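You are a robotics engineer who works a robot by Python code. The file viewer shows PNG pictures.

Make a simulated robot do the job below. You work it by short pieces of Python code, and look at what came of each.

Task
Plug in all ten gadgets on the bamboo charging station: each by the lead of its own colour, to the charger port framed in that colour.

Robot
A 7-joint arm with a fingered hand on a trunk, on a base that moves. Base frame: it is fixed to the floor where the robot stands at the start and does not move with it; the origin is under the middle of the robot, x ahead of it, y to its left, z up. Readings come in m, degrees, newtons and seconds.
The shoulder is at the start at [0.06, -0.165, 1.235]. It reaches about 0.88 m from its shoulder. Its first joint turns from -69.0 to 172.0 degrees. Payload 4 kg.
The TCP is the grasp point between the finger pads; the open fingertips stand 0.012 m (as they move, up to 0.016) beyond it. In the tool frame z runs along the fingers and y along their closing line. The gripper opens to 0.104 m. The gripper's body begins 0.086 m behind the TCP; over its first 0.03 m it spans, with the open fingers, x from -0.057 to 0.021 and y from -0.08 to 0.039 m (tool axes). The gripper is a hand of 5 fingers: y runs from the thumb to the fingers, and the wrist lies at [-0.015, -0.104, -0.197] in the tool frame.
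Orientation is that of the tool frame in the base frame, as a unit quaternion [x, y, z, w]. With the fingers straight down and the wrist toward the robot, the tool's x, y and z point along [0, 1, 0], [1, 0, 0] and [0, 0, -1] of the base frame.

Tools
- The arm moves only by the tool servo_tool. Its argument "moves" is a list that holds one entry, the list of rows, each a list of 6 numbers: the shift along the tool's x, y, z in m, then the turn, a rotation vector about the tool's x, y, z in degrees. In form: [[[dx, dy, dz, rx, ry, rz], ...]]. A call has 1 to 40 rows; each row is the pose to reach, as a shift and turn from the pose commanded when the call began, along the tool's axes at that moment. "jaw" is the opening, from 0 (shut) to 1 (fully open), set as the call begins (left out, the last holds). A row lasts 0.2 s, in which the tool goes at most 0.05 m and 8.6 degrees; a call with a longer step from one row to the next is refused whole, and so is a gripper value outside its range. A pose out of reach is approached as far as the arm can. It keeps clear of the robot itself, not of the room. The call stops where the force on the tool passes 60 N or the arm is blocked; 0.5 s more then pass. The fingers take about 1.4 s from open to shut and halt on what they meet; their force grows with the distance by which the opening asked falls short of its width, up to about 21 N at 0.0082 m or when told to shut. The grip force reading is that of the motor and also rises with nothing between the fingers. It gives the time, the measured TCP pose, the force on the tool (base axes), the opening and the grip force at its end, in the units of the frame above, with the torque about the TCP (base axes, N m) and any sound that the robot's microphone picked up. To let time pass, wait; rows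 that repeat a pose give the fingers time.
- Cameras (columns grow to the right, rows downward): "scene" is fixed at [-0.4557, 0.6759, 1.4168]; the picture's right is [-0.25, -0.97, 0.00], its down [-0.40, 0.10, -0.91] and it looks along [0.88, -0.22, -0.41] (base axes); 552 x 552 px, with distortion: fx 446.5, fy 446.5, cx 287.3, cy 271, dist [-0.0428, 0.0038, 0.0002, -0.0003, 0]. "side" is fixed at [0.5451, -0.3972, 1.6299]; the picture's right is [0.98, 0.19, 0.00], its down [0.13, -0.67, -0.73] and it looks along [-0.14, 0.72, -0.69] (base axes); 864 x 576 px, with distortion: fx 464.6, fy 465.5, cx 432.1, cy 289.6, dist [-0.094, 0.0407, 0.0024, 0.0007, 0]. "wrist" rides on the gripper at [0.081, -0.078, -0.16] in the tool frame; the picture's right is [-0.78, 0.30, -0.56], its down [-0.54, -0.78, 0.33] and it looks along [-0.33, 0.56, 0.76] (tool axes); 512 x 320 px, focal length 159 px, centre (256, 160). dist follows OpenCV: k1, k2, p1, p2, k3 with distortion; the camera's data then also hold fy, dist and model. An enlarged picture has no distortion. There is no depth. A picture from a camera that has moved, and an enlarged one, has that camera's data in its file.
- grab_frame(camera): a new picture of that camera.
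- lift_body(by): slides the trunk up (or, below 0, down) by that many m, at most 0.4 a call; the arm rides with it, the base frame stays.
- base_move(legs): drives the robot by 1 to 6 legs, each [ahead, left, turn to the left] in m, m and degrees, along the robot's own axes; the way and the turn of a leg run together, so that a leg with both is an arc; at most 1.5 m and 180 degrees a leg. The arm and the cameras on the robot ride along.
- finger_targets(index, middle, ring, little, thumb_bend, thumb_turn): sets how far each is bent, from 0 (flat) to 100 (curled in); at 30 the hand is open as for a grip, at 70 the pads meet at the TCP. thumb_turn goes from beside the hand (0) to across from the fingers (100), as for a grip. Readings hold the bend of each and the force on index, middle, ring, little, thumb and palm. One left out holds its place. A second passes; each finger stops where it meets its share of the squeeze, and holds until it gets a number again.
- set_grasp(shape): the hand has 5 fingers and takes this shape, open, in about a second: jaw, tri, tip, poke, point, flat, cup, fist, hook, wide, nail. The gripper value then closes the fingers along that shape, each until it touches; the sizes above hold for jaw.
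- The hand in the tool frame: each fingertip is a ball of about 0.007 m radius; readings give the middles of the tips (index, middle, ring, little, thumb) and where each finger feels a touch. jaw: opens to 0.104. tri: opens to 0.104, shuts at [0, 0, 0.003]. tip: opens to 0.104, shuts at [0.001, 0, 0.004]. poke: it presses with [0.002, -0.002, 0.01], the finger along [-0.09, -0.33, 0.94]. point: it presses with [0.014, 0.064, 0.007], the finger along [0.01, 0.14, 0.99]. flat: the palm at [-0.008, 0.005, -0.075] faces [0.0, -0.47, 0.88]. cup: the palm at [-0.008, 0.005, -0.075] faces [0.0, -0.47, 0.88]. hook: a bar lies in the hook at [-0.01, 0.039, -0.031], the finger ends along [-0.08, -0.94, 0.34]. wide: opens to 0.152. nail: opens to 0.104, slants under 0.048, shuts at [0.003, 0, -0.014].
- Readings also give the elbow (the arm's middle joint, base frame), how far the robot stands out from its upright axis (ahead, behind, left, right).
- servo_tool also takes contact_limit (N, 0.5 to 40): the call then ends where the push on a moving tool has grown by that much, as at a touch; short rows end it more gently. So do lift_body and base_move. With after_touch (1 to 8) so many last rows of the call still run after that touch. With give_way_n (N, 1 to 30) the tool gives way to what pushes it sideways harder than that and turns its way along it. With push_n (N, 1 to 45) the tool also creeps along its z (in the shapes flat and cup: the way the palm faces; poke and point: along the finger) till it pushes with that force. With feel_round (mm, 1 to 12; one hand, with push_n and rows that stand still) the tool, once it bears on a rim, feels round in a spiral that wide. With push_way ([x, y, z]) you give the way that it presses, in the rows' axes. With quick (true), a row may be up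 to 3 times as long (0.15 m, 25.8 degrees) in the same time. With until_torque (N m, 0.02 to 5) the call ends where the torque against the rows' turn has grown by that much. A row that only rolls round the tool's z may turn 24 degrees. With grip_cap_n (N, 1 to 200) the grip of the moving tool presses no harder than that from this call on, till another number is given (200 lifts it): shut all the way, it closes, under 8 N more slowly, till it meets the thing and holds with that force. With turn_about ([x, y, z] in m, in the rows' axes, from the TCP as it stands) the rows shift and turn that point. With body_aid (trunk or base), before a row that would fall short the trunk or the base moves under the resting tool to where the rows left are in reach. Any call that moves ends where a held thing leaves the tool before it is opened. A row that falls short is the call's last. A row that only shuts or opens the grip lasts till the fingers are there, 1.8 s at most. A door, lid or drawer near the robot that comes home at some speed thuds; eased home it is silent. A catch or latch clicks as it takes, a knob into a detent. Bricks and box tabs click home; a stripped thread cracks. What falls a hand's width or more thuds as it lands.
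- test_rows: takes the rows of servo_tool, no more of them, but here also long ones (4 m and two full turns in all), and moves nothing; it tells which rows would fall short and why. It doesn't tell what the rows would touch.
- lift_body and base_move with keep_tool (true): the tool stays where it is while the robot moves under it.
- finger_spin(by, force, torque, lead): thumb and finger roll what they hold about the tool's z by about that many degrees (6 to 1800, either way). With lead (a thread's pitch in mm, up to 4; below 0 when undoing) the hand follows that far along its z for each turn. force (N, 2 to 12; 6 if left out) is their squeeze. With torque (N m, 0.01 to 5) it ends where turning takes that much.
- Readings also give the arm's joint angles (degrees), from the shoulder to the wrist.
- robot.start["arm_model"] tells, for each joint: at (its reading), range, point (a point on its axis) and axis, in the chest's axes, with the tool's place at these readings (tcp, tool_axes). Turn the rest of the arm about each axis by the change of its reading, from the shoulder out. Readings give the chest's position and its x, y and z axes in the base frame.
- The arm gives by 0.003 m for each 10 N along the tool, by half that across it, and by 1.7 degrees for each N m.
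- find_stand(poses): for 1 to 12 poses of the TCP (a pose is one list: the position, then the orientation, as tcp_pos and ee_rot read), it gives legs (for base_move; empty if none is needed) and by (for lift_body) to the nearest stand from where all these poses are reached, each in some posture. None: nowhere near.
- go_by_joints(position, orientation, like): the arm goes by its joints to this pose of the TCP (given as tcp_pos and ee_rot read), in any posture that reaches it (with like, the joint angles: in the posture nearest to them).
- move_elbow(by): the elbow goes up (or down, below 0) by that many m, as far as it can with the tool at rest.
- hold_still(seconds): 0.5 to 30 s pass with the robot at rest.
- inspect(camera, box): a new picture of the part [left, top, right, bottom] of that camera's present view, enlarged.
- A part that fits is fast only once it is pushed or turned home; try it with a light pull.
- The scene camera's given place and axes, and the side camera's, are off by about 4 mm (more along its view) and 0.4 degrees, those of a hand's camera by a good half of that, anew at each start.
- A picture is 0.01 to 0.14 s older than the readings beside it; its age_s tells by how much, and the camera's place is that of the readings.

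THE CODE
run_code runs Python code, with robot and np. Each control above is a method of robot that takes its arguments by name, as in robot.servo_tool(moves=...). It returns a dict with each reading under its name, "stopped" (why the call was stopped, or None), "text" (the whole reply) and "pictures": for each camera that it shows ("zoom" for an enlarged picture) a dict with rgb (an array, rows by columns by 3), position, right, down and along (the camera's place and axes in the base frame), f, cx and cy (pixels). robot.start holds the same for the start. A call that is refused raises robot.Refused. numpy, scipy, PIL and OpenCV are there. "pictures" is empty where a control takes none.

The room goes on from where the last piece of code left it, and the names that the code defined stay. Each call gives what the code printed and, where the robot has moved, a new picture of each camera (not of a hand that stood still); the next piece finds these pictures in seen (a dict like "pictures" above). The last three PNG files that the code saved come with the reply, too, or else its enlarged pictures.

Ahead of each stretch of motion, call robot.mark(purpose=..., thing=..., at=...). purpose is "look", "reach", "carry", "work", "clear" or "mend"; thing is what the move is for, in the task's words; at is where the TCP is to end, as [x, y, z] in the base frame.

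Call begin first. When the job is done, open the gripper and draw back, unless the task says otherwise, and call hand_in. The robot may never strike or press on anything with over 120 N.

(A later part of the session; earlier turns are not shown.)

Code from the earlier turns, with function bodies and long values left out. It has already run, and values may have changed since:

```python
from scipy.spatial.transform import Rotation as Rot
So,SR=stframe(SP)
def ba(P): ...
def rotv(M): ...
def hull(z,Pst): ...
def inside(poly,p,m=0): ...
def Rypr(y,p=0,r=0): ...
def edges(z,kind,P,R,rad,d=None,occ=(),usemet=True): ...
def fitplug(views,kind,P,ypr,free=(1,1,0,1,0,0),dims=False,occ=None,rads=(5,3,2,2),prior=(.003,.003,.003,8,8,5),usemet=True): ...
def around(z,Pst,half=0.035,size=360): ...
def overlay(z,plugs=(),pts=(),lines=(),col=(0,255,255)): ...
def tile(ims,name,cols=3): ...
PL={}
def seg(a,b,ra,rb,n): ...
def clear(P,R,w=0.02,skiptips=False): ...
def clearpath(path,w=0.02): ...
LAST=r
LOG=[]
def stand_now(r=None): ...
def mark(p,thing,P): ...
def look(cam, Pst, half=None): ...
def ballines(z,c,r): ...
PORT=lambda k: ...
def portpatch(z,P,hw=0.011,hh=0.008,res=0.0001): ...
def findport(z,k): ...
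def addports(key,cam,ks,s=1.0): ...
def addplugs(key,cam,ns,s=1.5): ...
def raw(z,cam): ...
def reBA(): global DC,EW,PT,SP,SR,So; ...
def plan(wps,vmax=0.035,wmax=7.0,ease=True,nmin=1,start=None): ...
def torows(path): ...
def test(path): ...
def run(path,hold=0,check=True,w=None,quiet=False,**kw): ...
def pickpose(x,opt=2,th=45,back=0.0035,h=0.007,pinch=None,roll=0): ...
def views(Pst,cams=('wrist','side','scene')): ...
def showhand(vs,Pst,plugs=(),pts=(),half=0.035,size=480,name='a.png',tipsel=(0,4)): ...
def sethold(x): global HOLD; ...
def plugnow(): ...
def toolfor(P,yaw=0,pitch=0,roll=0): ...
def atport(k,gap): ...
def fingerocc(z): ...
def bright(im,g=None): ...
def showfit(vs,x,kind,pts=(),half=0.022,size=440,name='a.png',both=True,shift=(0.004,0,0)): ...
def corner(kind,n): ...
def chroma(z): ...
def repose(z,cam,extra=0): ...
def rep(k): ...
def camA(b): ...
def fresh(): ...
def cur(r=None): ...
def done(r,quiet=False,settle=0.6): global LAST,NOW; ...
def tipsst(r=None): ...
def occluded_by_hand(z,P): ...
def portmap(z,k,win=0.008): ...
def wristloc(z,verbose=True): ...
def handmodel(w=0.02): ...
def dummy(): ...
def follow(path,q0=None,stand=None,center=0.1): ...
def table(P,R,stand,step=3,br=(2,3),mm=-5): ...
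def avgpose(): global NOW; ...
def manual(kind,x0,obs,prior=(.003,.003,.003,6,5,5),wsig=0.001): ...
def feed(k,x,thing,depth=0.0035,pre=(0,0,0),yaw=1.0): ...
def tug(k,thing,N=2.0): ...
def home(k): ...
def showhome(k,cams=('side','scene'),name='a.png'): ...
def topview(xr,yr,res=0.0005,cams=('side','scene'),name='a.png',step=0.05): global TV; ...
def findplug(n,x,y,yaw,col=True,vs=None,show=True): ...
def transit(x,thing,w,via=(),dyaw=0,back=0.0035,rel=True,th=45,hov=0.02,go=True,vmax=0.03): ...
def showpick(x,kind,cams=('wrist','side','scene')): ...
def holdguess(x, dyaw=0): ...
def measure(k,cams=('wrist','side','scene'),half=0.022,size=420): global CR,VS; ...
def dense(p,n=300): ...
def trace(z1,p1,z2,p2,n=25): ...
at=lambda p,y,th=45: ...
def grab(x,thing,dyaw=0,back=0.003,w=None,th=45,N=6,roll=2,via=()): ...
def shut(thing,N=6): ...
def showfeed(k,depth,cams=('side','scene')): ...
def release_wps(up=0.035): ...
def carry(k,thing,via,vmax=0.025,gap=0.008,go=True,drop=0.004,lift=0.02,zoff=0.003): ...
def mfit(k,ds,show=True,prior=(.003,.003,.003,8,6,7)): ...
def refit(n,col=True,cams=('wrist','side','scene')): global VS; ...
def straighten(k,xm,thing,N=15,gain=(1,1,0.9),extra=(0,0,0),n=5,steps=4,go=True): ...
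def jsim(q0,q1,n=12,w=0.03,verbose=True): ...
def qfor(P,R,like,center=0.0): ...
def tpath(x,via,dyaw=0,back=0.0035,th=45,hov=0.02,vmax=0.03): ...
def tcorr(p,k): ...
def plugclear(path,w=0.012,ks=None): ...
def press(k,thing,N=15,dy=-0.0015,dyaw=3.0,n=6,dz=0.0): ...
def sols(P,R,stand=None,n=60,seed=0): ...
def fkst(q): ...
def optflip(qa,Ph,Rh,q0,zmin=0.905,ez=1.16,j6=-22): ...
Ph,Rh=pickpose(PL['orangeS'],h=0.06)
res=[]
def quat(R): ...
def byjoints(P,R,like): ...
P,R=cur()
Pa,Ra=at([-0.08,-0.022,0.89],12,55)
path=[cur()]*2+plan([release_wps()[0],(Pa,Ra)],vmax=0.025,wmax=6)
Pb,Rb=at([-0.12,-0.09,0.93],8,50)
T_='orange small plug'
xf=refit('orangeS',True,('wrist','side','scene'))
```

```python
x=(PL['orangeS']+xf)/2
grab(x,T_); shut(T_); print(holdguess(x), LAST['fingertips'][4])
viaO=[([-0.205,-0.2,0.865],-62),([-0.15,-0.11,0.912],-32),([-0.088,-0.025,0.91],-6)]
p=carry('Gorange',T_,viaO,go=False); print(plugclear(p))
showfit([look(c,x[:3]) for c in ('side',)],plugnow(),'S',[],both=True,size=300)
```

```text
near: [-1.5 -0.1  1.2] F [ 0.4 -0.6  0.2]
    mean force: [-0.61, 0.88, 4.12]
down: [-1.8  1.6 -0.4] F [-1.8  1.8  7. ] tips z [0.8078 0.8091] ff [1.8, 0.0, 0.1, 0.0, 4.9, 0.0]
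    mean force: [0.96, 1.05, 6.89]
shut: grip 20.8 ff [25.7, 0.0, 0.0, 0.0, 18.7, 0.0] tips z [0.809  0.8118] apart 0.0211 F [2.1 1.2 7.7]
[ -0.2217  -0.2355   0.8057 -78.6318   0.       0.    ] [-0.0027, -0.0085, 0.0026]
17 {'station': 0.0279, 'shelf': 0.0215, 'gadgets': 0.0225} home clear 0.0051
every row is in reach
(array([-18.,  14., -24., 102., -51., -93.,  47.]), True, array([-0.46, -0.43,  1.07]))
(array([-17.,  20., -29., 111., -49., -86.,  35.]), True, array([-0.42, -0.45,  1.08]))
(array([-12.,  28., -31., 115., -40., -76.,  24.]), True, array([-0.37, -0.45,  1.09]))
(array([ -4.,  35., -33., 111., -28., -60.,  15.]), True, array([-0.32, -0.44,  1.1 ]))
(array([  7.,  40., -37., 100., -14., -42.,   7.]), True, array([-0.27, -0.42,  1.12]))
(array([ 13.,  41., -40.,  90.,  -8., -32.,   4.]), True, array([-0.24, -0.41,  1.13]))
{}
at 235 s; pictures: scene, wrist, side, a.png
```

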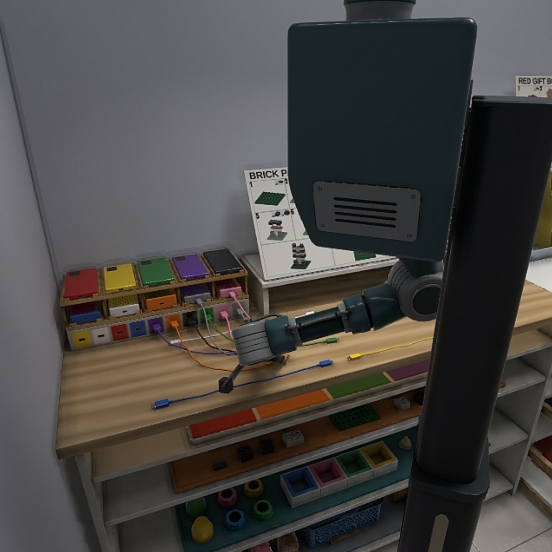

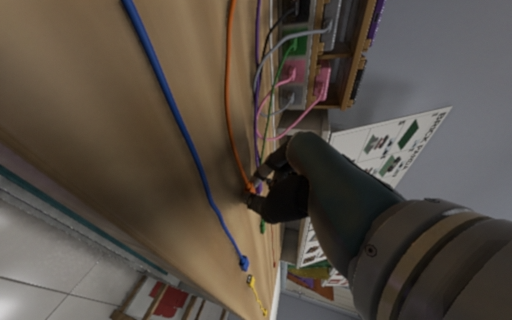

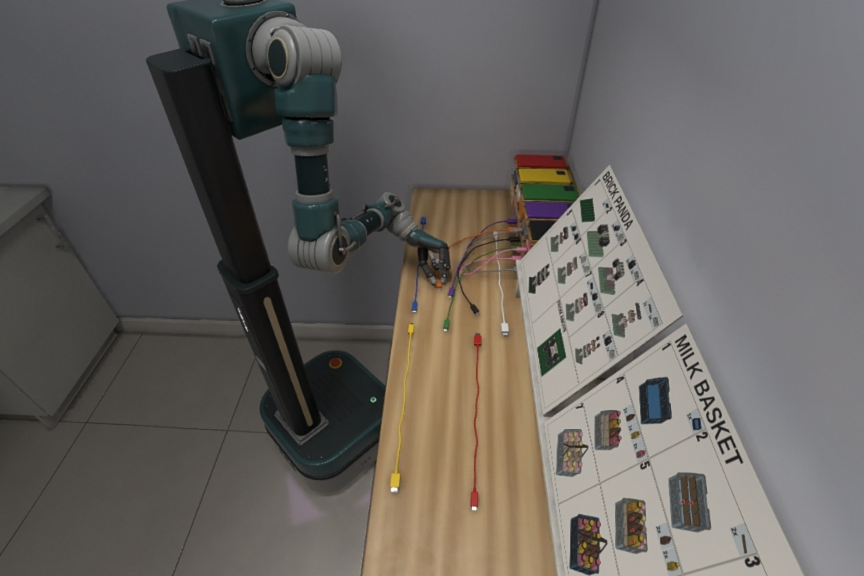

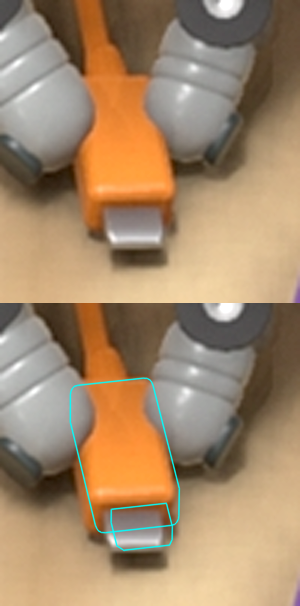

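```python
print(LAST['fingertips'],[l for l in LAST['text'].split('\n') if l.startswith('touch')])
for r in LOG:
    if r.get('finger forces',[0])[0]>12 and cur(r)[0][2]<0.82 and r['time']>55:
        P,R=cur(r); T=np.array(r['fingertips'])@R.T+P; print(r['time'],T[[0,4],2].round(4),r['fingertips'][0],r['fingertips'][4],[l for l in r['text'].split('\n') if l.startswith('touch')])
measure('Gorange',half=0.02,size=380)
```

```text
[[0.0011, 0.0122, 0.0039], [-0.0094, -0.0045, -0.0505], [-0.0249, -0.0079, -0.0592], [-0.0361, -0.0081, -0.0652], [-0.0027, -0.0085, 0.0026]] ['touch: [[0.0014, 0.0097, 0.0075], -, -, -, [-0.0007, -0.0044, 0.0031]]']
87.7 [0.8082 0.8103] [0.001, 0.0123, 0.0041] [-0.0004, -0.0095, 0.0013] ['touch: [[0.0015, 0.0098, 0.0058], -, -, -, [-0.0006, -0.0051, 0.0028]]']
108.3 [0.8064 0.8095] [0.0018, 0.0129, 0.0034] [-0.0034, -0.0127, 0.0021] ['touch: [[0.0011, 0.0104, 0.0053], -, -, -, [-0.0022, -0.0083, 0.0031]]']
136.4 [0.8077 0.8098] [0.0003, 0.0128, 0.0045] [-0.001, -0.0129, 0.0016] ['touch: [[0.0012, 0.0108, 0.0054], -, -, -, [-0.001, -0.0085, 0.0031]]']
163.4 [0.8069 0.809 ] [0.0008, 0.0125, 0.0034] [-0.0008, -0.0101, 0.0009] ['touch: [[0.0012, 0.0093, 0.0041], -, -, -, [-0.0013, -0.0048, 0.0018]]']
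185.8 [0.8068 0.8102] [0.0015, 0.0137, 0.0057] [-0.001, -0.0132, 0.0019] ['touch: [[0.001, 0.0098, 0.0076], -, -, -, [-0.0007, -0.0079, 0.0029]]']
208.8 [0.8065 0.8077] [0.0011, 0.011, 0.0046] [-0.0008, -0.0136, 0.0034] ['touch: [[0.0008, 0.0094, 0.0062], -, -, -, [-0.0015, -0.0098, 0.0027]]']
234.5 [0.8084 0.8113] [0.0011, 0.0122, 0.0039] [-0.0027, -0.0085, 0.0026] ['touch: [[0.0014, 0.0097, 0.0075], -, -, -, [-0.0007, -0.0044, 0.0031]]']
   expected [ -0.2217  -0.2355   0.8057 -78.6318   0.       0.    ] port [ 0.004  -0.      0.8874] offsets [0, 391, 782] grip 20.8
at 235 s; pictures: a.png
```

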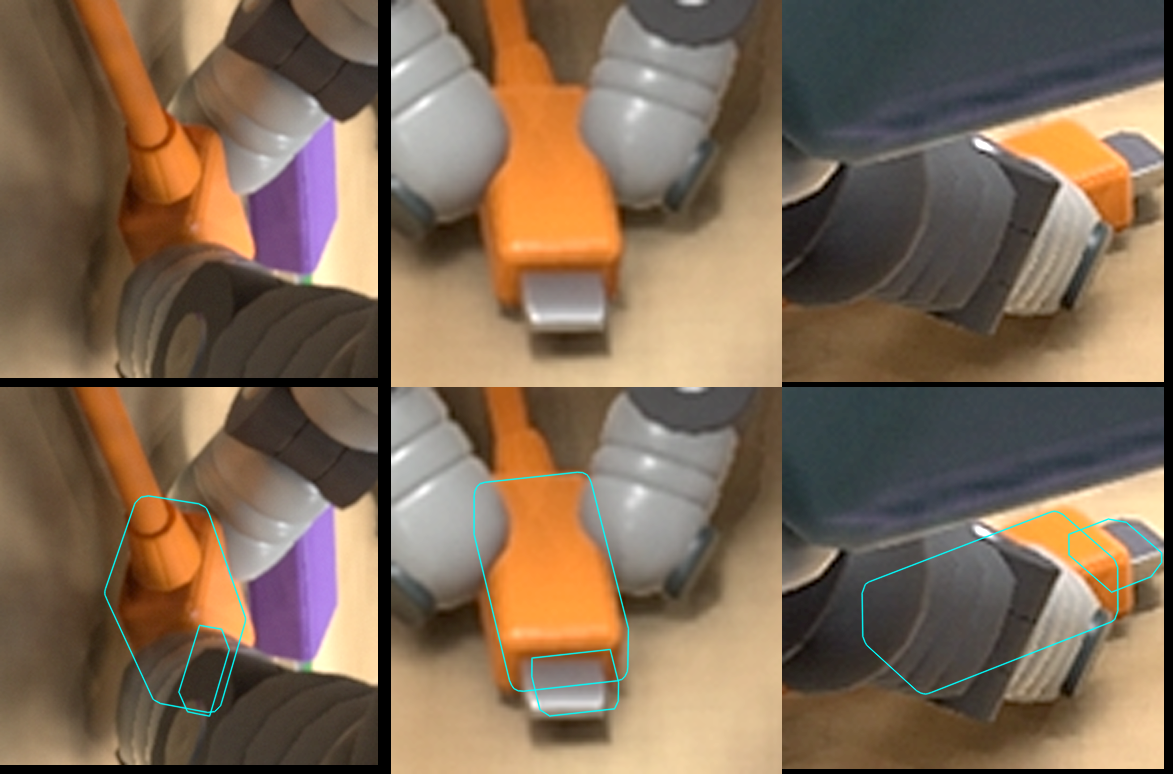

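```python
for r in LOG:
    if 'fingertips' in r and cur(r)[0][2]<0.83 and r['time']>55 and cur(r)[0][0]<-0.08:
        P,R=cur(r); T=np.array(r['fingertips'])@R.T+P; print(r['time'],'z',T[[0,4],2].round(4),r['fingertips'][0],r['fingertips'][4],'ff',r['finger forces'][0],r['finger forces'][4],'F',(np.array(r['ft_force'])@SR).round(1))
```

```text
59.1 z [0.8198 0.8201] [0.0004, 0.019, 0.004] [0.0005, -0.0201, 0.0034] ff 0.1 0.1 F [ 0.8 -0.1  0.2]
61.4 z [0.8083 0.8089] [0.0012, 0.0133, 0.0017] [0.0017, -0.0125, 0.0004] ff 1.1 1.1 F [ 0.2  0.1 -0.4]
62.5 z [0.8078 0.8092] [0.0012, 0.0118, 0.0027] [-0.0003, -0.0118, 0.0023] ff 6.1 6.1 F [0.7 0.3 1.3]
79.6 z [0.812  0.8135] [0.0017, 0.0041, 0.004] [0.0, -0.0082, 0.0038] ff 0.0 0.0 F [-0.6  0.4  0.1]
84.7 z [0.8094 0.8078] [-0.0001, 0.0193, 0.0039] [0.0003, -0.0204, 0.0038] ff 0.0 0.3 F [-0.6  0.7  0.6]
85.7 z [0.8078 0.8082] [-0.0001, 0.0193, 0.0039] [-0.0018, -0.0199, 0.0033] ff 0.3 3.7 F [-0.5  0.5  3.8]
87.7 z [0.8082 0.8103] [0.001, 0.0123, 0.0041] [-0.0004, -0.0095, 0.0013] ff 23.8 19.1 F [1.1 1.1 3.8]
103.5 z [0.8199 0.821 ] [0.0001, 0.0211, 0.0044] [0.0007, -0.0222, 0.0026] ff 0.0 0.0 F [ 0.5  0.3 -1.1]
104.8 z [0.8092 0.8091] [0.0001, 0.0211, 0.0044] [-0.0012, -0.0219, 0.0027] ff 0.1 0.6 F [-0.9  0.7 -0.2]
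105.8 z [0.8087 0.8094] [0.0001, 0.0211, 0.0044] [-0.002, -0.0219, 0.0025] ff 0.0 5.9 F [-0.5  2.3  6. ]
108.3 z [0.8064 0.8095] [0.0018, 0.0129, 0.0034] [-0.0034, -0.0127, 0.0021] ff 25.5 20.3 F [-0.9 -0.3  5.4]
132.3 z [0.8218 0.8227] [0.0001, 0.0208, 0.0049] [0.0006, -0.0218, 0.0031] ff 0.0 0.0 F [-0.3  0.   0.2]
133.4 z [0.8085 0.8092] [0.0001, 0.0208, 0.0049] [-0.0014, -0.0227, 0.0035] ff 0.0 1.5 F [ 0.  -0.5  1.2]
134.6 z [0.8077 0.8092] [0.0001, 0.0208, 0.0049] [-0.0015, -0.0217, 0.0026] ff 0.0 4.5 F [-0.8 -1.4  4.3]
136.4 z [0.8077 0.8098] [0.0003, 0.0128, 0.0045] [-0.001, -0.0129, 0.0016] ff 25.5 19.3 F [-1.6  0.   5.7]
159.1 z [0.8232 0.8234] [0.0007, 0.0193, 0.004] [0.001, -0.0202, 0.0029] ff 0.1 0.0 F [-0.2 -1.2 -0.3]
160.8 z [0.8098 0.8091] [0.0007, 0.0193, 0.004] [0.001, -0.0202, 0.0029] ff 0.1 0.1 F [ 0.1  0.3 -0.4]
162.0 z [0.807  0.8089] [0.0007, 0.0193, 0.004] [-0.0022, -0.0187, 0.0027] ff 3.2 2.2 F [ 0.2 -0.6  5.2]
163.4 z [0.8069 0.809 ] [0.0008, 0.0125, 0.0034] [-0.0008, -0.0101, 0.0009] ff 20.3 15.9 F [ 0.3 -0.9  5.8]
182.0 z [0.8182 0.8187] [-0.0004, 0.0212, 0.0048] [-0.0002, -0.0221, 0.0033] ff 0.0 0.0 F [-0.   0.4  0. ]
183.1 z [0.8097 0.8092] [-0.0004, 0.0212, 0.0048] [-0.0002, -0.0221, 0.0033] ff 0.0 0.4 F [-0.8 -0.9 -0.1]
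184.3 z [0.8071 0.8081] [-0.0004, 0.0212, 0.0048] [-0.0021, -0.0203, 0.0035] ff 0.1 5.7 F [-0.5 -1.9  6. ]
185.8 z [0.8068 0.8102] [0.0015, 0.0137, 0.0057] [-0.001, -0.0132, 0.0019] ff 26.9 21.1 F [-1.4  0.1  5.7]
204.4 z [0.8219 0.8215] [-0.0009, 0.0222, 0.0035] [0.0008, -0.023, 0.0025] ff 0.1 0.0 F [-0.2  0.3 -0.2]
205.7 z [0.8108 0.8086] [-0.0009, 0.0222, 0.0035] [0.0007, -0.0219, 0.003] ff 0.0 0.9 F [ 0.1 -0.1  0.5]
206.9 z [0.8079 0.8087] [-0.0001, 0.021, 0.0041] [-0.0018, -0.0226, 0.0028] ff 0.0 4.5 F [ 0.  -1.1  3.4]
208.8 z [0.8065 0.8077] [0.0011, 0.011, 0.0046] [-0.0008, -0.0136, 0.0034] ff 26.4 19.6 F [-2.6 -0.9  7.3]
230.7 z [0.8204 0.8213] [0.0001, 0.0192, 0.0041] [0.0005, -0.0196, 0.0025] ff 0.0 0.1 F [ 0.  -0.5  0. ]
231.8 z [0.8094 0.8091] [0.0001, 0.0192, 0.0041] [0.0005, -0.0196, 0.0025] ff 0.0 0.3 F [ 0.4 -0.6  0.2]
233.0 z [0.8074 0.8088] [0.0007, 0.0181, 0.0038] [-0.0018, -0.0198, 0.0029] ff 1.8 4.9 F [-1.8  1.8  7. ]
234.5 z [0.8084 0.8113] [0.0011, 0.0122, 0.0039] [-0.0027, -0.0085, 0.0026] ff 25.7 18.7 F [2.1 1.2 7.7]
at 235 s; pictures: none, as the robot has not moved
```

```python
x0=plugnow(); wp=toolfor(x0[:3]+[0.002,0.004,0.024],x0[3]+2)
mark('carry',T_,toolfor(atport('Gorange',0.008))[0]); run(plan([wp],vmax=0.012)); avgpose()
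print(LAST['fingertips'][0],LAST['fingertips'][4],LAST['finger forces'],[l for l in LAST['text'].split('\n') if l.startswith('touch')]); measure('Gorange',half=0.02,size=380)
```

```text
t 236.0 | P [-0.225  -0.2275  0.8329] (settled [ 1.1 -0.5  0.4] ) F [0.  0.3 0.3] w 0.005 grip 9.1 q [-17  13 -24  99 -51 -93  49] elb [-0.46 -0.42  1.06]
    off mm [-1.7 -1.8 -3.1] deg [ 0.3  0.4 -0.1]
[0.0011, 0.0122, 0.0039] [0.0004, -0.0112, 0.0034] [9.7, 0.0, 0.1, 0.0, 9.8, 0.1] ['touch: [[0.0012, 0.0078, 0.0043], -, -, -, [-0.0002, -0.0048, 0.0032]]']
   expected [ -0.222   -0.233    0.8263 -76.7485   0.274   -0.3838] port [ 0.004  -0.      0.8874] offsets [0, 386, 772] grip 9.1
at 236 s; pictures: scene, wrist, side, a.png
```

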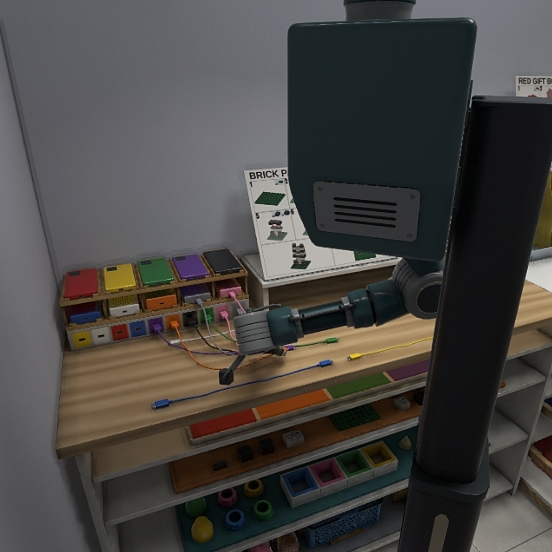

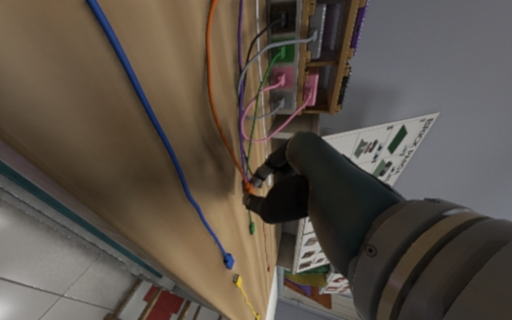

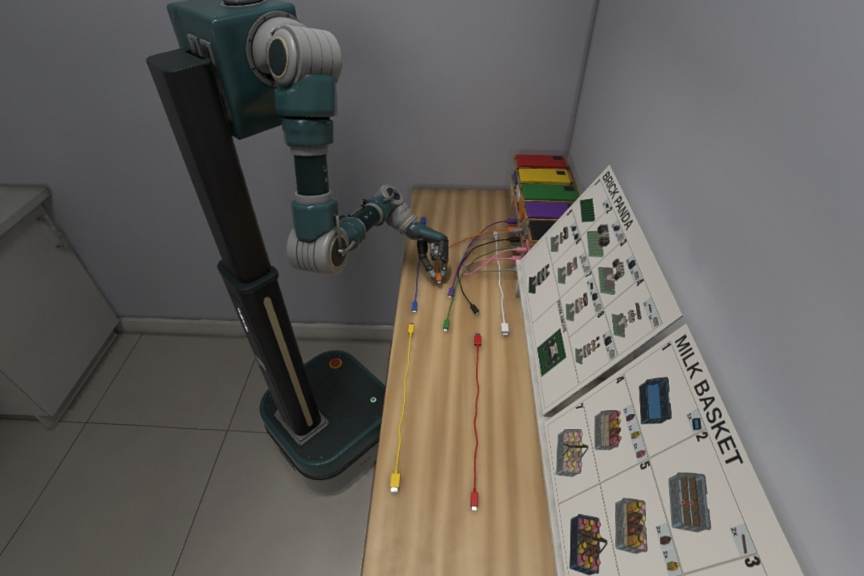

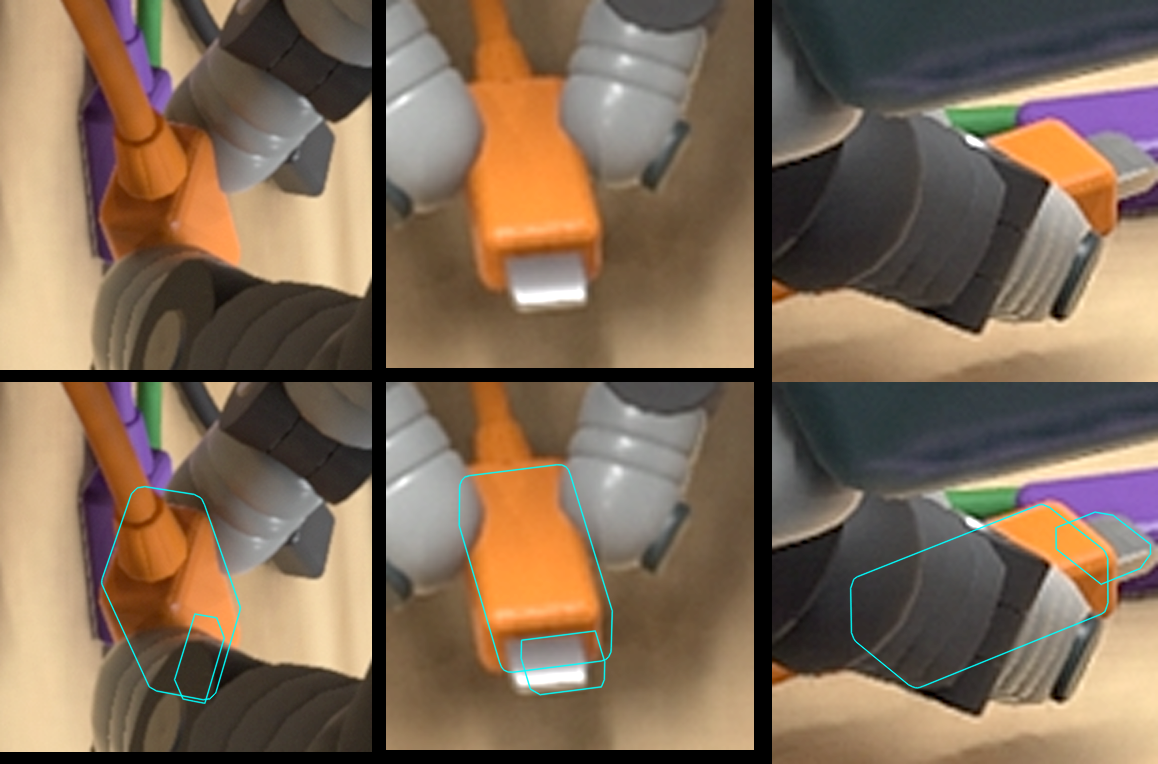

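```python
x=plugnow(); x[3]-=3; sethold(x)
carry('Gorange',T_,viaO,lift=0.006); print(LAST['fingertips'][4]); measure('Gorange')
```

```text
17 {'station': 0.0272, 'shelf': 0.0216, 'gadgets': 0.0219} home clear 0.0045
t 240.0 | P [-0.0309  0.0022  0.8973] (settled [-0.2  0.2  1.3] ) F [-0.6  0.4 -0.1] w 0.0056 grip 9.6 q [ 14  43 -42  90  -7 -30   3] elb [-0.24 -0.41  1.14]
    off mm [-1.3  4.6  0.5] deg [-0.2 -0.1  0.3]
[0.0043, -0.0117, 0.0034]
   expected [-0.0244  0.0045  0.8903  0.317  -0.1895 -0.2707] port [ 0.004  -0.      0.8874] offsets [0, 432, 864] grip 9.6
at 240 s; pictures: scene, wrist, side, a.png
```

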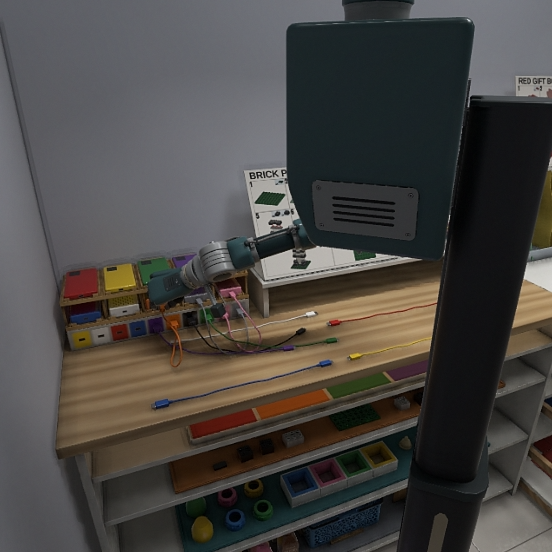

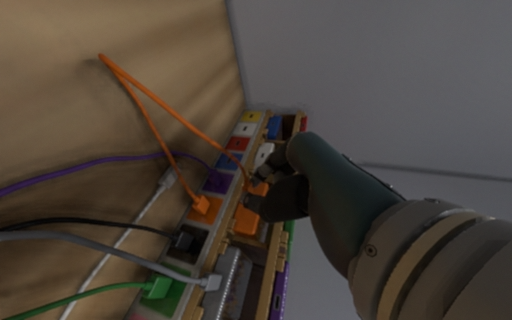

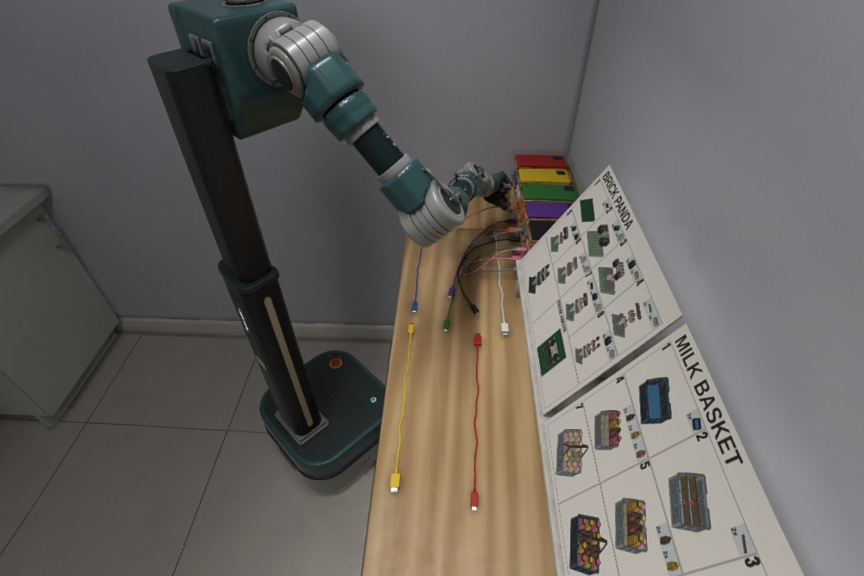

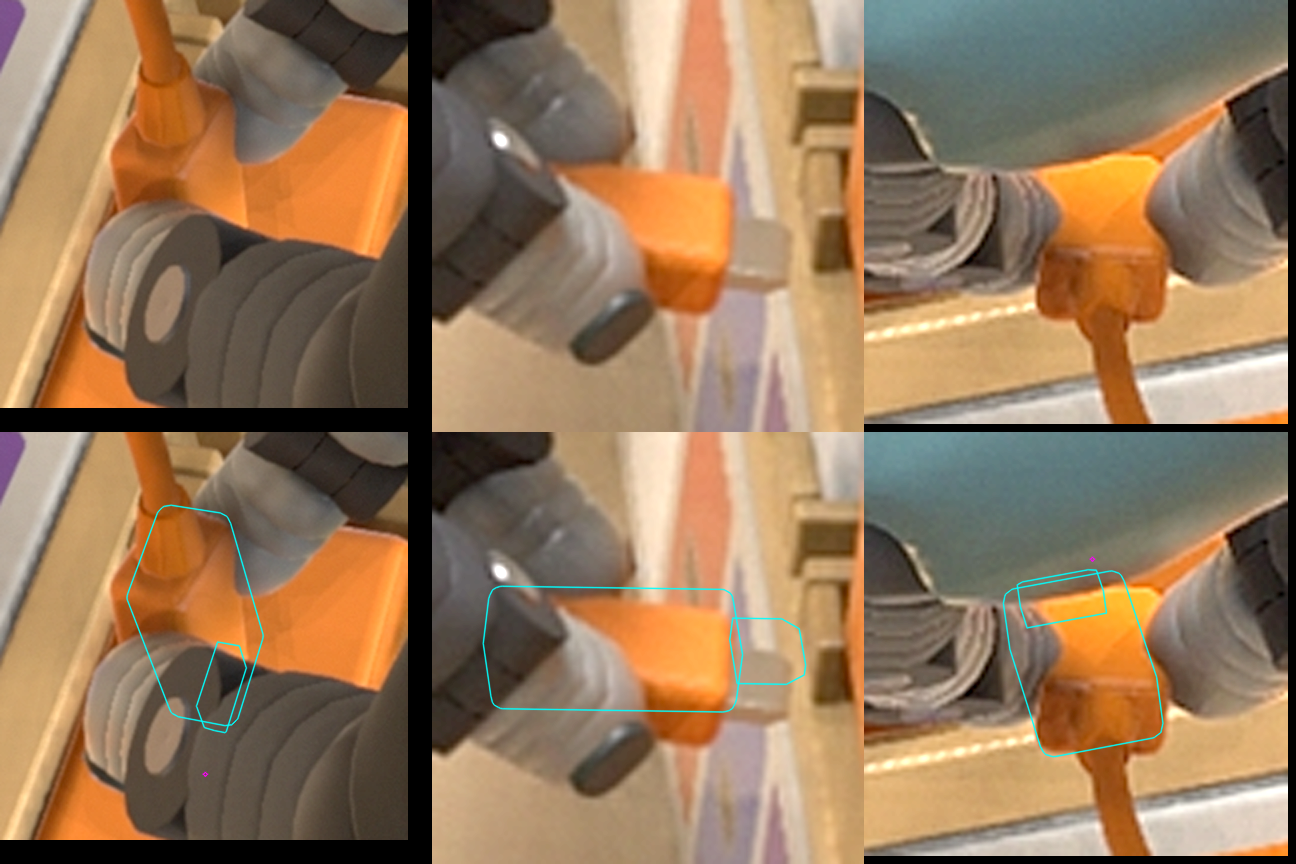

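```python
xm=mfit('Gorange',[dict(rtl=(233,92),rtr=(175,182),rbr=(109,158)),dict(ftl=(298,181),ftr=(293,260),fbr=(281,314),mtl=(358,222),mtr=(354,277)),dict(rtl=(175,250),rtr=(304,247),rbr=(301,322),rbl=(173,323))],prior=(.003,.003,.003,10,6,12))
```

```text
res [-1.6  1.   0.1 -0.2  1.6 -0.9 -1.4  0.6  0.4 -0.1 -0.7 -1.6  0.   2.1  1.6 -1.1  2.8  1.2 -2.2  2.3 -2.6 -1.5  2.1 -1.9] wrist shift [-0.3 -0.6 -0.2]
   fit [-0.0253  0.0037  0.8891 -2.4571  5.8135 10.3633] tip vs port [-10.2   2.9  -0.3]
at 240 s; pictures: a.png
```

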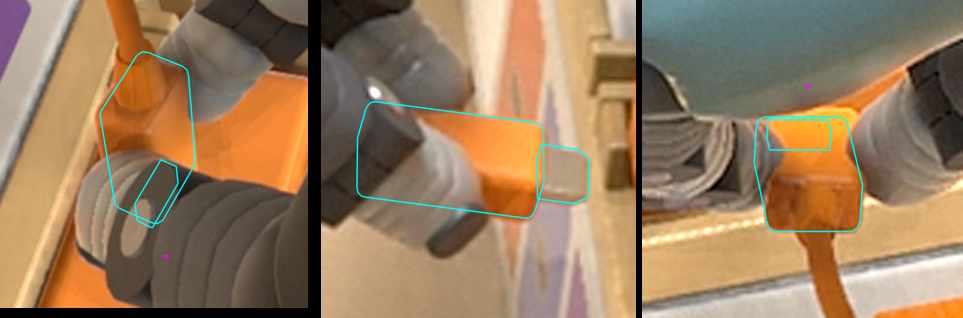

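```python
xm=mfit('Gorange',[dict(rtl=(233,92),rtr=(175,182),rbr=(109,158)),dict(ftl=(298,181),ftr=(293,260),fbr=(281,314),mtl=(358,222),mtr=(354,277)),dict(rtl=(177,250),rtr=(302,247),rbr=(299,322),rbl=(175,323),ftr=(299,154))],prior=(.003,.003,.003,10,6,12))
sethold(xm); pp=toolfor(home('Gorange')[:3]+[0.002,0,0],0); print({k:round(float(v),4) for k,v in clear(*pp,0.012).items()},plugclear([pp]))
```

```text
res [-1.7  1.5  0.3 -1.   1.6 -0.5 -0.4  0.7 -1.2 -0.7 -0.8 -1.8  1.4  2.3  1.4 -1.3  2.3  1.1 -1.2  2.7 -1.3 -1.7  1.9 -2.6 -0.9  1.2] wrist shift [-0.4 -0.7 -0.2]
   fit [-0.0255  0.0026  0.8898 -7.3215  2.653   9.0754] tip vs port [-10.4   0.2   1.5]
{'bench': 0.0802, 'wall': 0.2026, 'riser': 0.1677, 'leg': 0.1818, 'station': 0.0137, 'shelf': 0.0067, 'gadgets': 0.0026, 'board': 0.1643} {}
at 240 s; pictures: a.png
```

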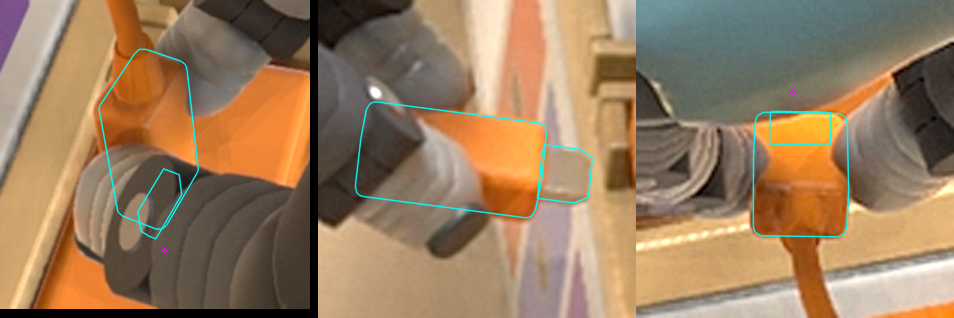

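```python
xm2=np.array([-0.0255,0.0029,0.8896,-6,3.4,9.5]); sethold(xm2)
T_='orange small plug into the orange gadget'
def square(k,thing,gap=0.003,yaw=0):
    wp=toolfor(atport(k,gap),yaw); mark('work',thing,wp[0]); run(plan([wp],vmax=0.004,wmax=4,ease=False,nmin=2),hold=1,quiet=True); avgpose(); print(LAST['fingertips'][4],'F',(np.array(LAST['ft_force'])@SR).round(1))
square('Gorange',T_,0.0035); measure('Gorange')
```

```text
[0.0003, -0.0119, 0.0026] F [0.2 0.3 0.1]
   expected [-0.0183 -0.0017  0.8871 -0.2605 -0.1173  0.0694] port [ 0.004  -0.      0.8874] offsets [0, 428, 856] grip 10.1
at 241 s; pictures: scene, wrist, side, a.png
```

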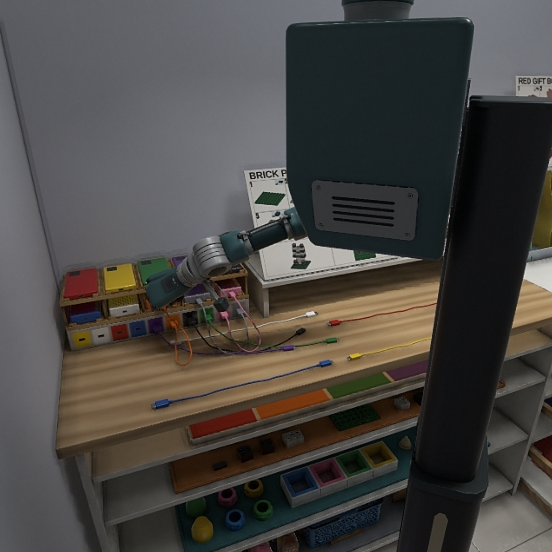

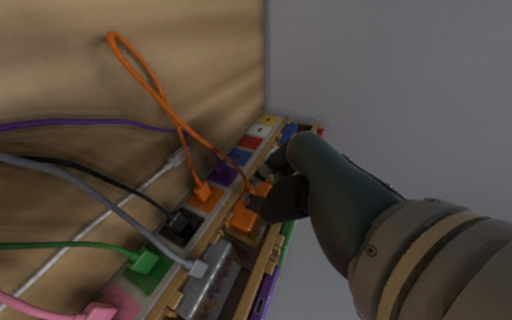

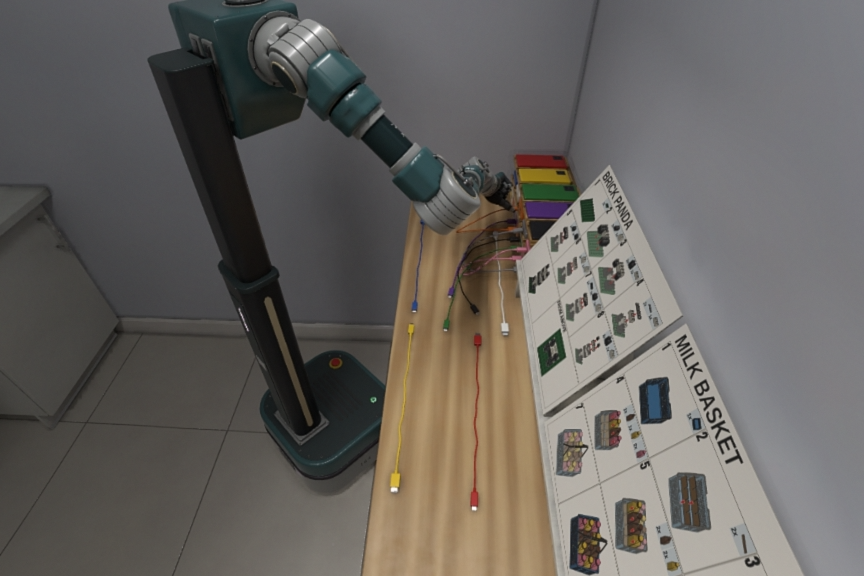

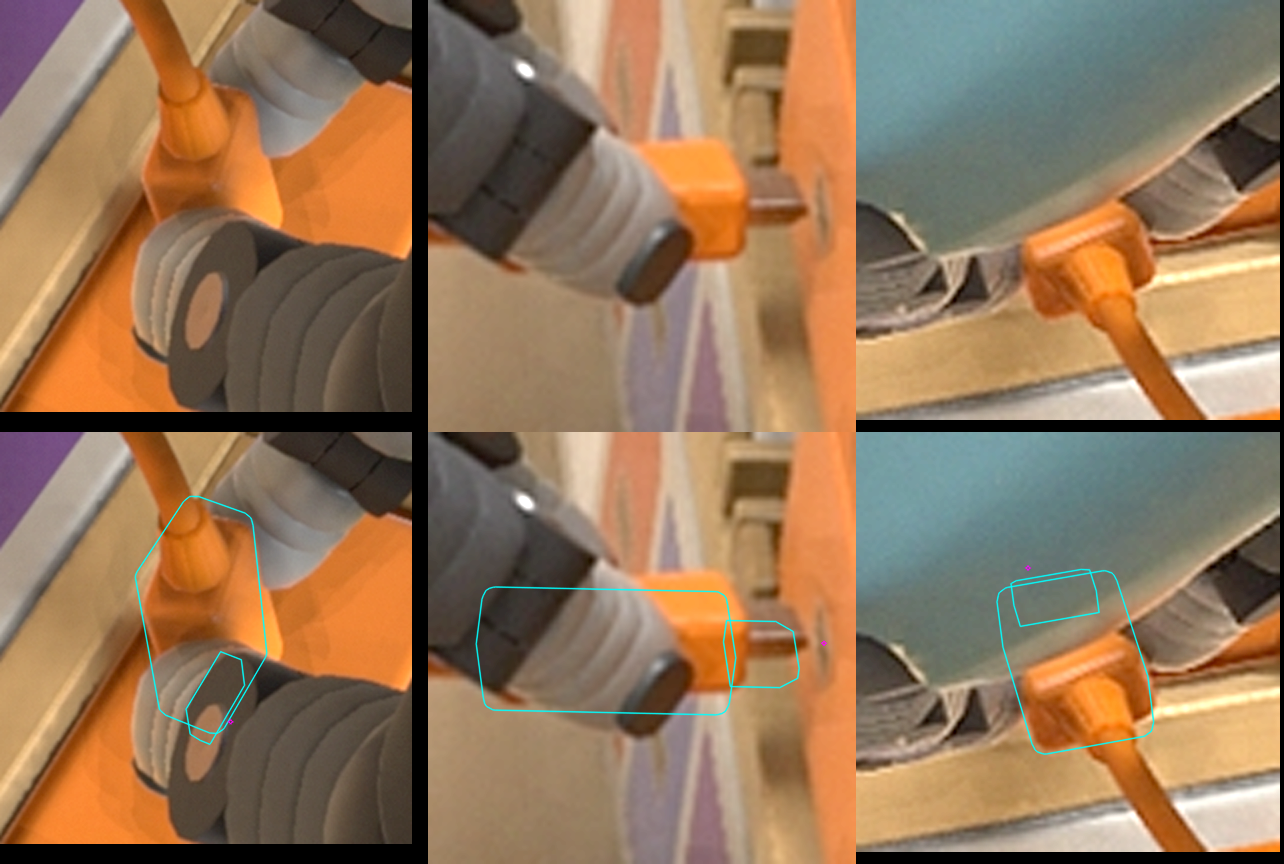

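```python
xm=mfit('Gorange',[dict(rtl=(250,92),rtr=(213,187),rbr=(143,183),ftl=(283,210)),dict(ftl=(305,140),ftr=(319,190),fbr=(317,258),mtl=(364,170),mtr=(378,207)),dict(rtl=(167,263),rtr=(280,207),rbr=(302,270),rbl=(189,322))],prior=(.003,.003,.003,10,6,12))
```

```text
res [-0.4  0.8  0.7  1.1  1.9 -2.  -2.1 -0.1 -3.1  1.   0.5 -0.4 -0.6 -2.   1.8  1.6  2.1 -1.8  2.2 -1.4 -0.2  3.8 -1.6  1.4  1.  -2.4] wrist shift [-0.1 -0.9  0.3]
   fit [-0.0171 -0.0007  0.8882  6.6097 -0.7593 -9.2701] tip vs port [-1.9  1.6  1. ]
at 241 s; pictures: a.png
```

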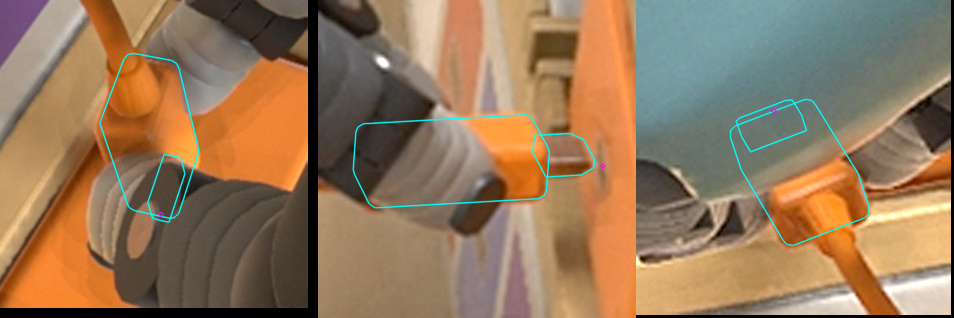

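```python
xs=xm.copy(); xs[3]=6.0; xs[5]=-9.0; xs[4]=-0.5
sethold(xs)
path=plan([toolfor(atport('Gorange',0.002),1.0,0,-1)],vmax=0.003,wmax=3,ease=False,nmin=2)+[toolfor(atport('Gorange',g),1.0,0,-1) for g in (0.002,0.0005,-0.001,-0.0022,-0.003)]
mark('work',T_,path[-1][0]); run(path,hold=1,contact_limit=5,quiet=True); avgpose(); print('F',(np.array(LAST['ft_force'])@SR).round(1),LAST['fingertips'][4]); rep('Gorange'); showfeed('Gorange',0.002)
```

```text
F [-2.4 -1.7 -0.6] [-0.0011, -0.0104, 0.0027]
   tip vs port mm [ 1.4  1.  -0.4] (home at 6.8) ypr [ 1.2  0.3 -0.8] ff 14.5 15.4 tq [ 0.    0.02 -0.02]
at 244 s; pictures: scene, wrist, side, a.png
```

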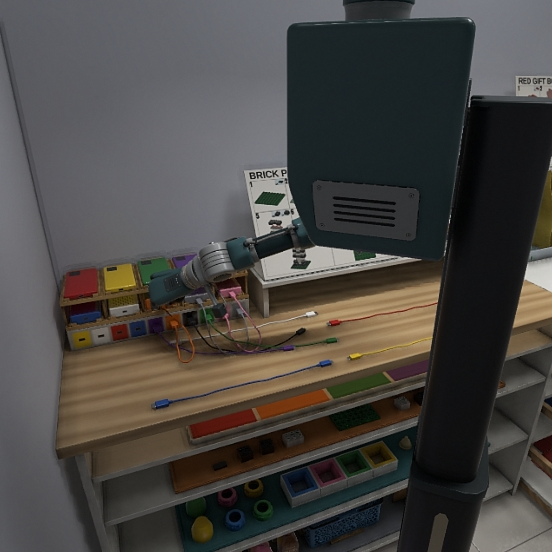

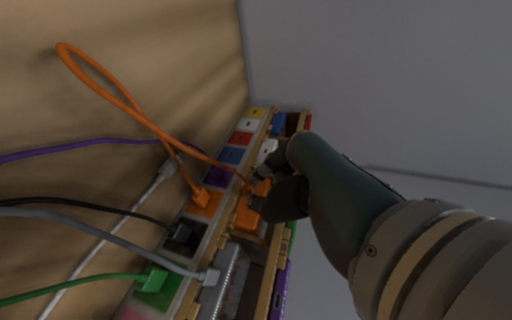

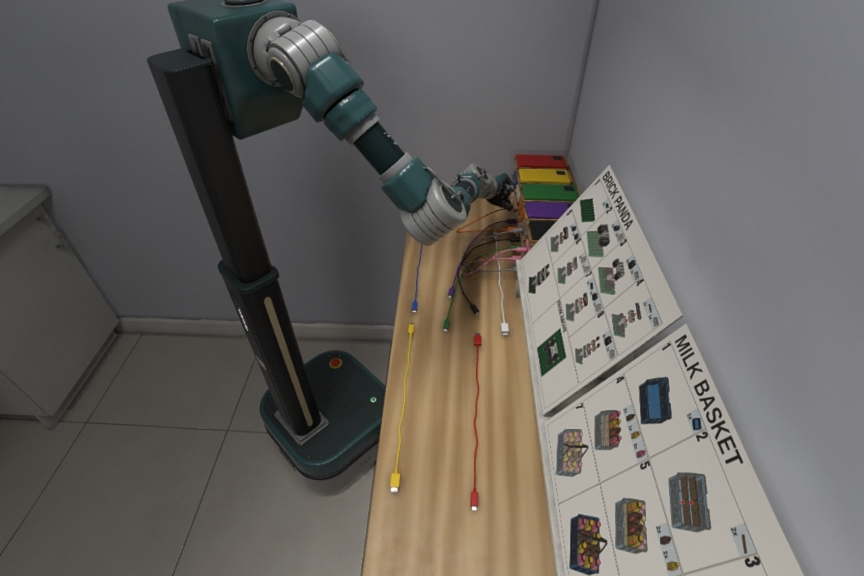

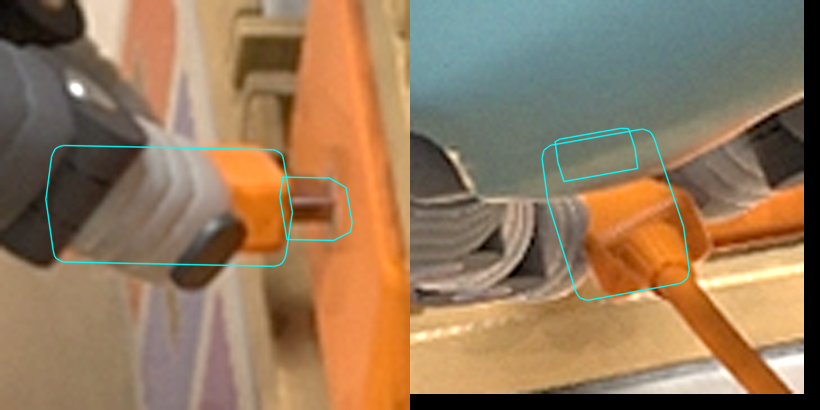

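```python
measure('Gorange')
```

```text
expected [-0.0139  0.0006  0.8872  1.1636  0.2607 -0.7851] port [ 0.004  -0.      0.8874] offsets [0, 432, 864] grip 20.4
at 244 s; pictures: a.png
```

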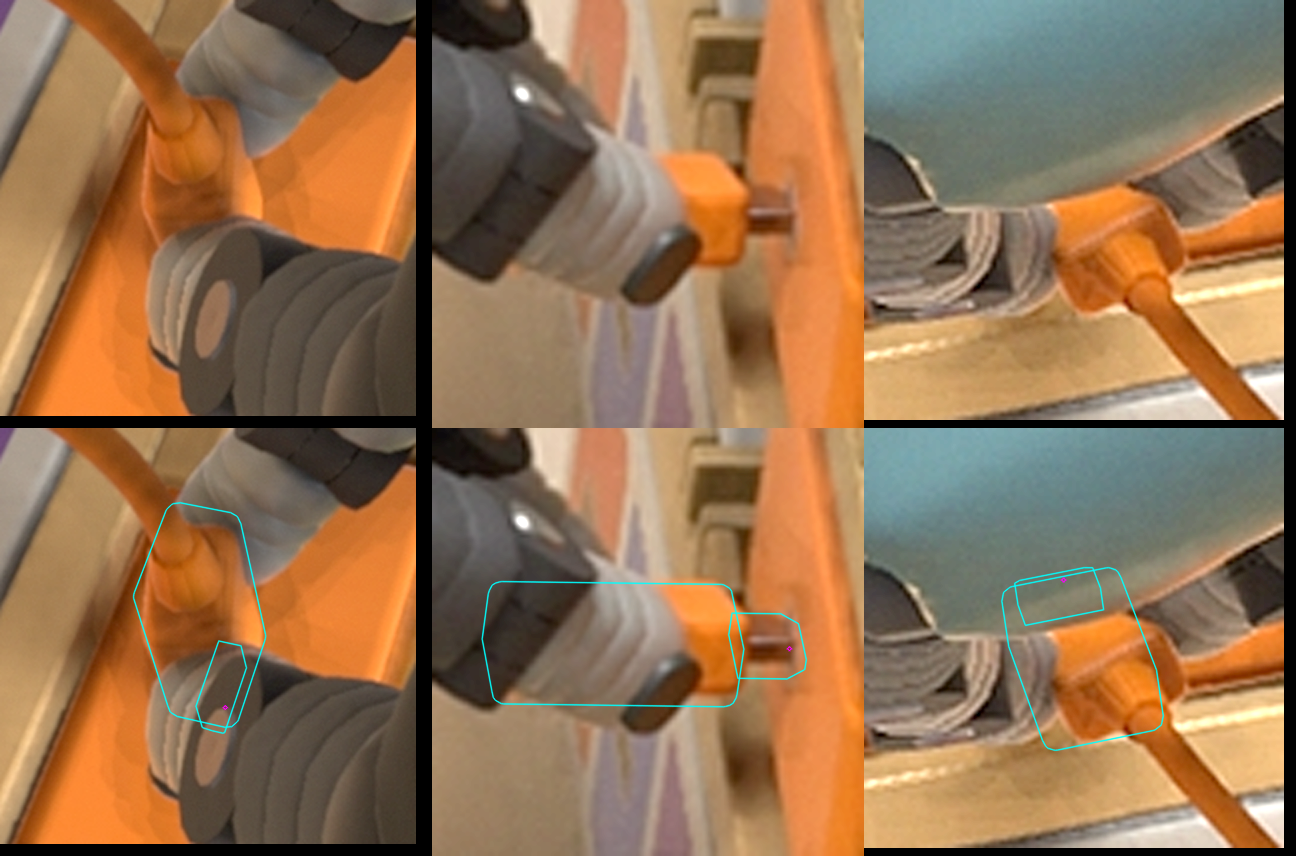

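```python
xm=mfit('Gorange',[dict(rtl=(236,103),rtr=(225,203),rbr=(142,212),ftl=(262,200)),dict(ftl=(288,153),ftr=(314,190),fbr=(311,265)),dict(rtl=(193,262),rtr=(296,197),rbr=(325,255),rbl=(224,318))],prior=(.003,.003,.003,12,8,20))
```

```text
res [-2.3 -0.5 -0.1  1.5  3.6 -0.8 -1.1 -0.2  0.1  1.2  0.6  0.4 -0.4 -2.6  1.2 -1.7  0.6  3.2 -0.5  1.8 -0.6 -2.4] wrist shift [-0.5 -0.4 -0.2]
   fit [ -0.0138  -0.0009   0.8888   7.0432   1.4931 -15.3594] tip vs port [1.3 1.5 0.8]
at 244 s; pictures: a.png
```

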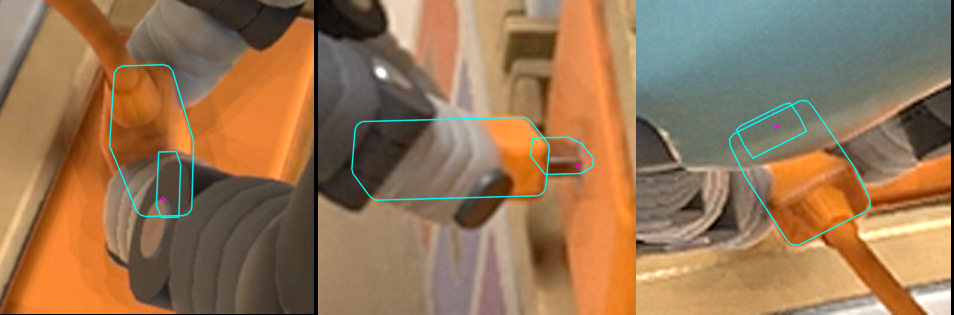

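```python
sethold(xm)
ok=straighten('Gorange',xm,T_,N=4,gain=(0.75,0.5,0.8),extra=(0,-0.001,-0.0005),n=2,steps=4); print(LAST['fingertips'][4]); measure('Gorange')
```

```text
clear {'station': 0.0161, 'shelf': 0.0139, 'gadgets': 0.0129} shift [-0.1  0.2 -1.1] every row is in reach
    mean force: [-4.48, -0.95, 0.7]
   press: F [-4.2 -0.5 -0.1]
   tip vs port mm [2.6 0.8 1.3] (home at 6.8) ypr [ 2.2 -0.8 -3.2] ff 21.3 21.6 tq [-0.03 -0.01  0.06]
[-0.0004, -0.0105, 0.0036]
   expected [-0.0127 -0.      0.8885  2.1603 -0.7618 -3.2246] port [ 0.004  -0.      0.8874] offsets [0, 432, 864] grip 20.8
at 246 s; pictures: scene, wrist, side, a.png
```

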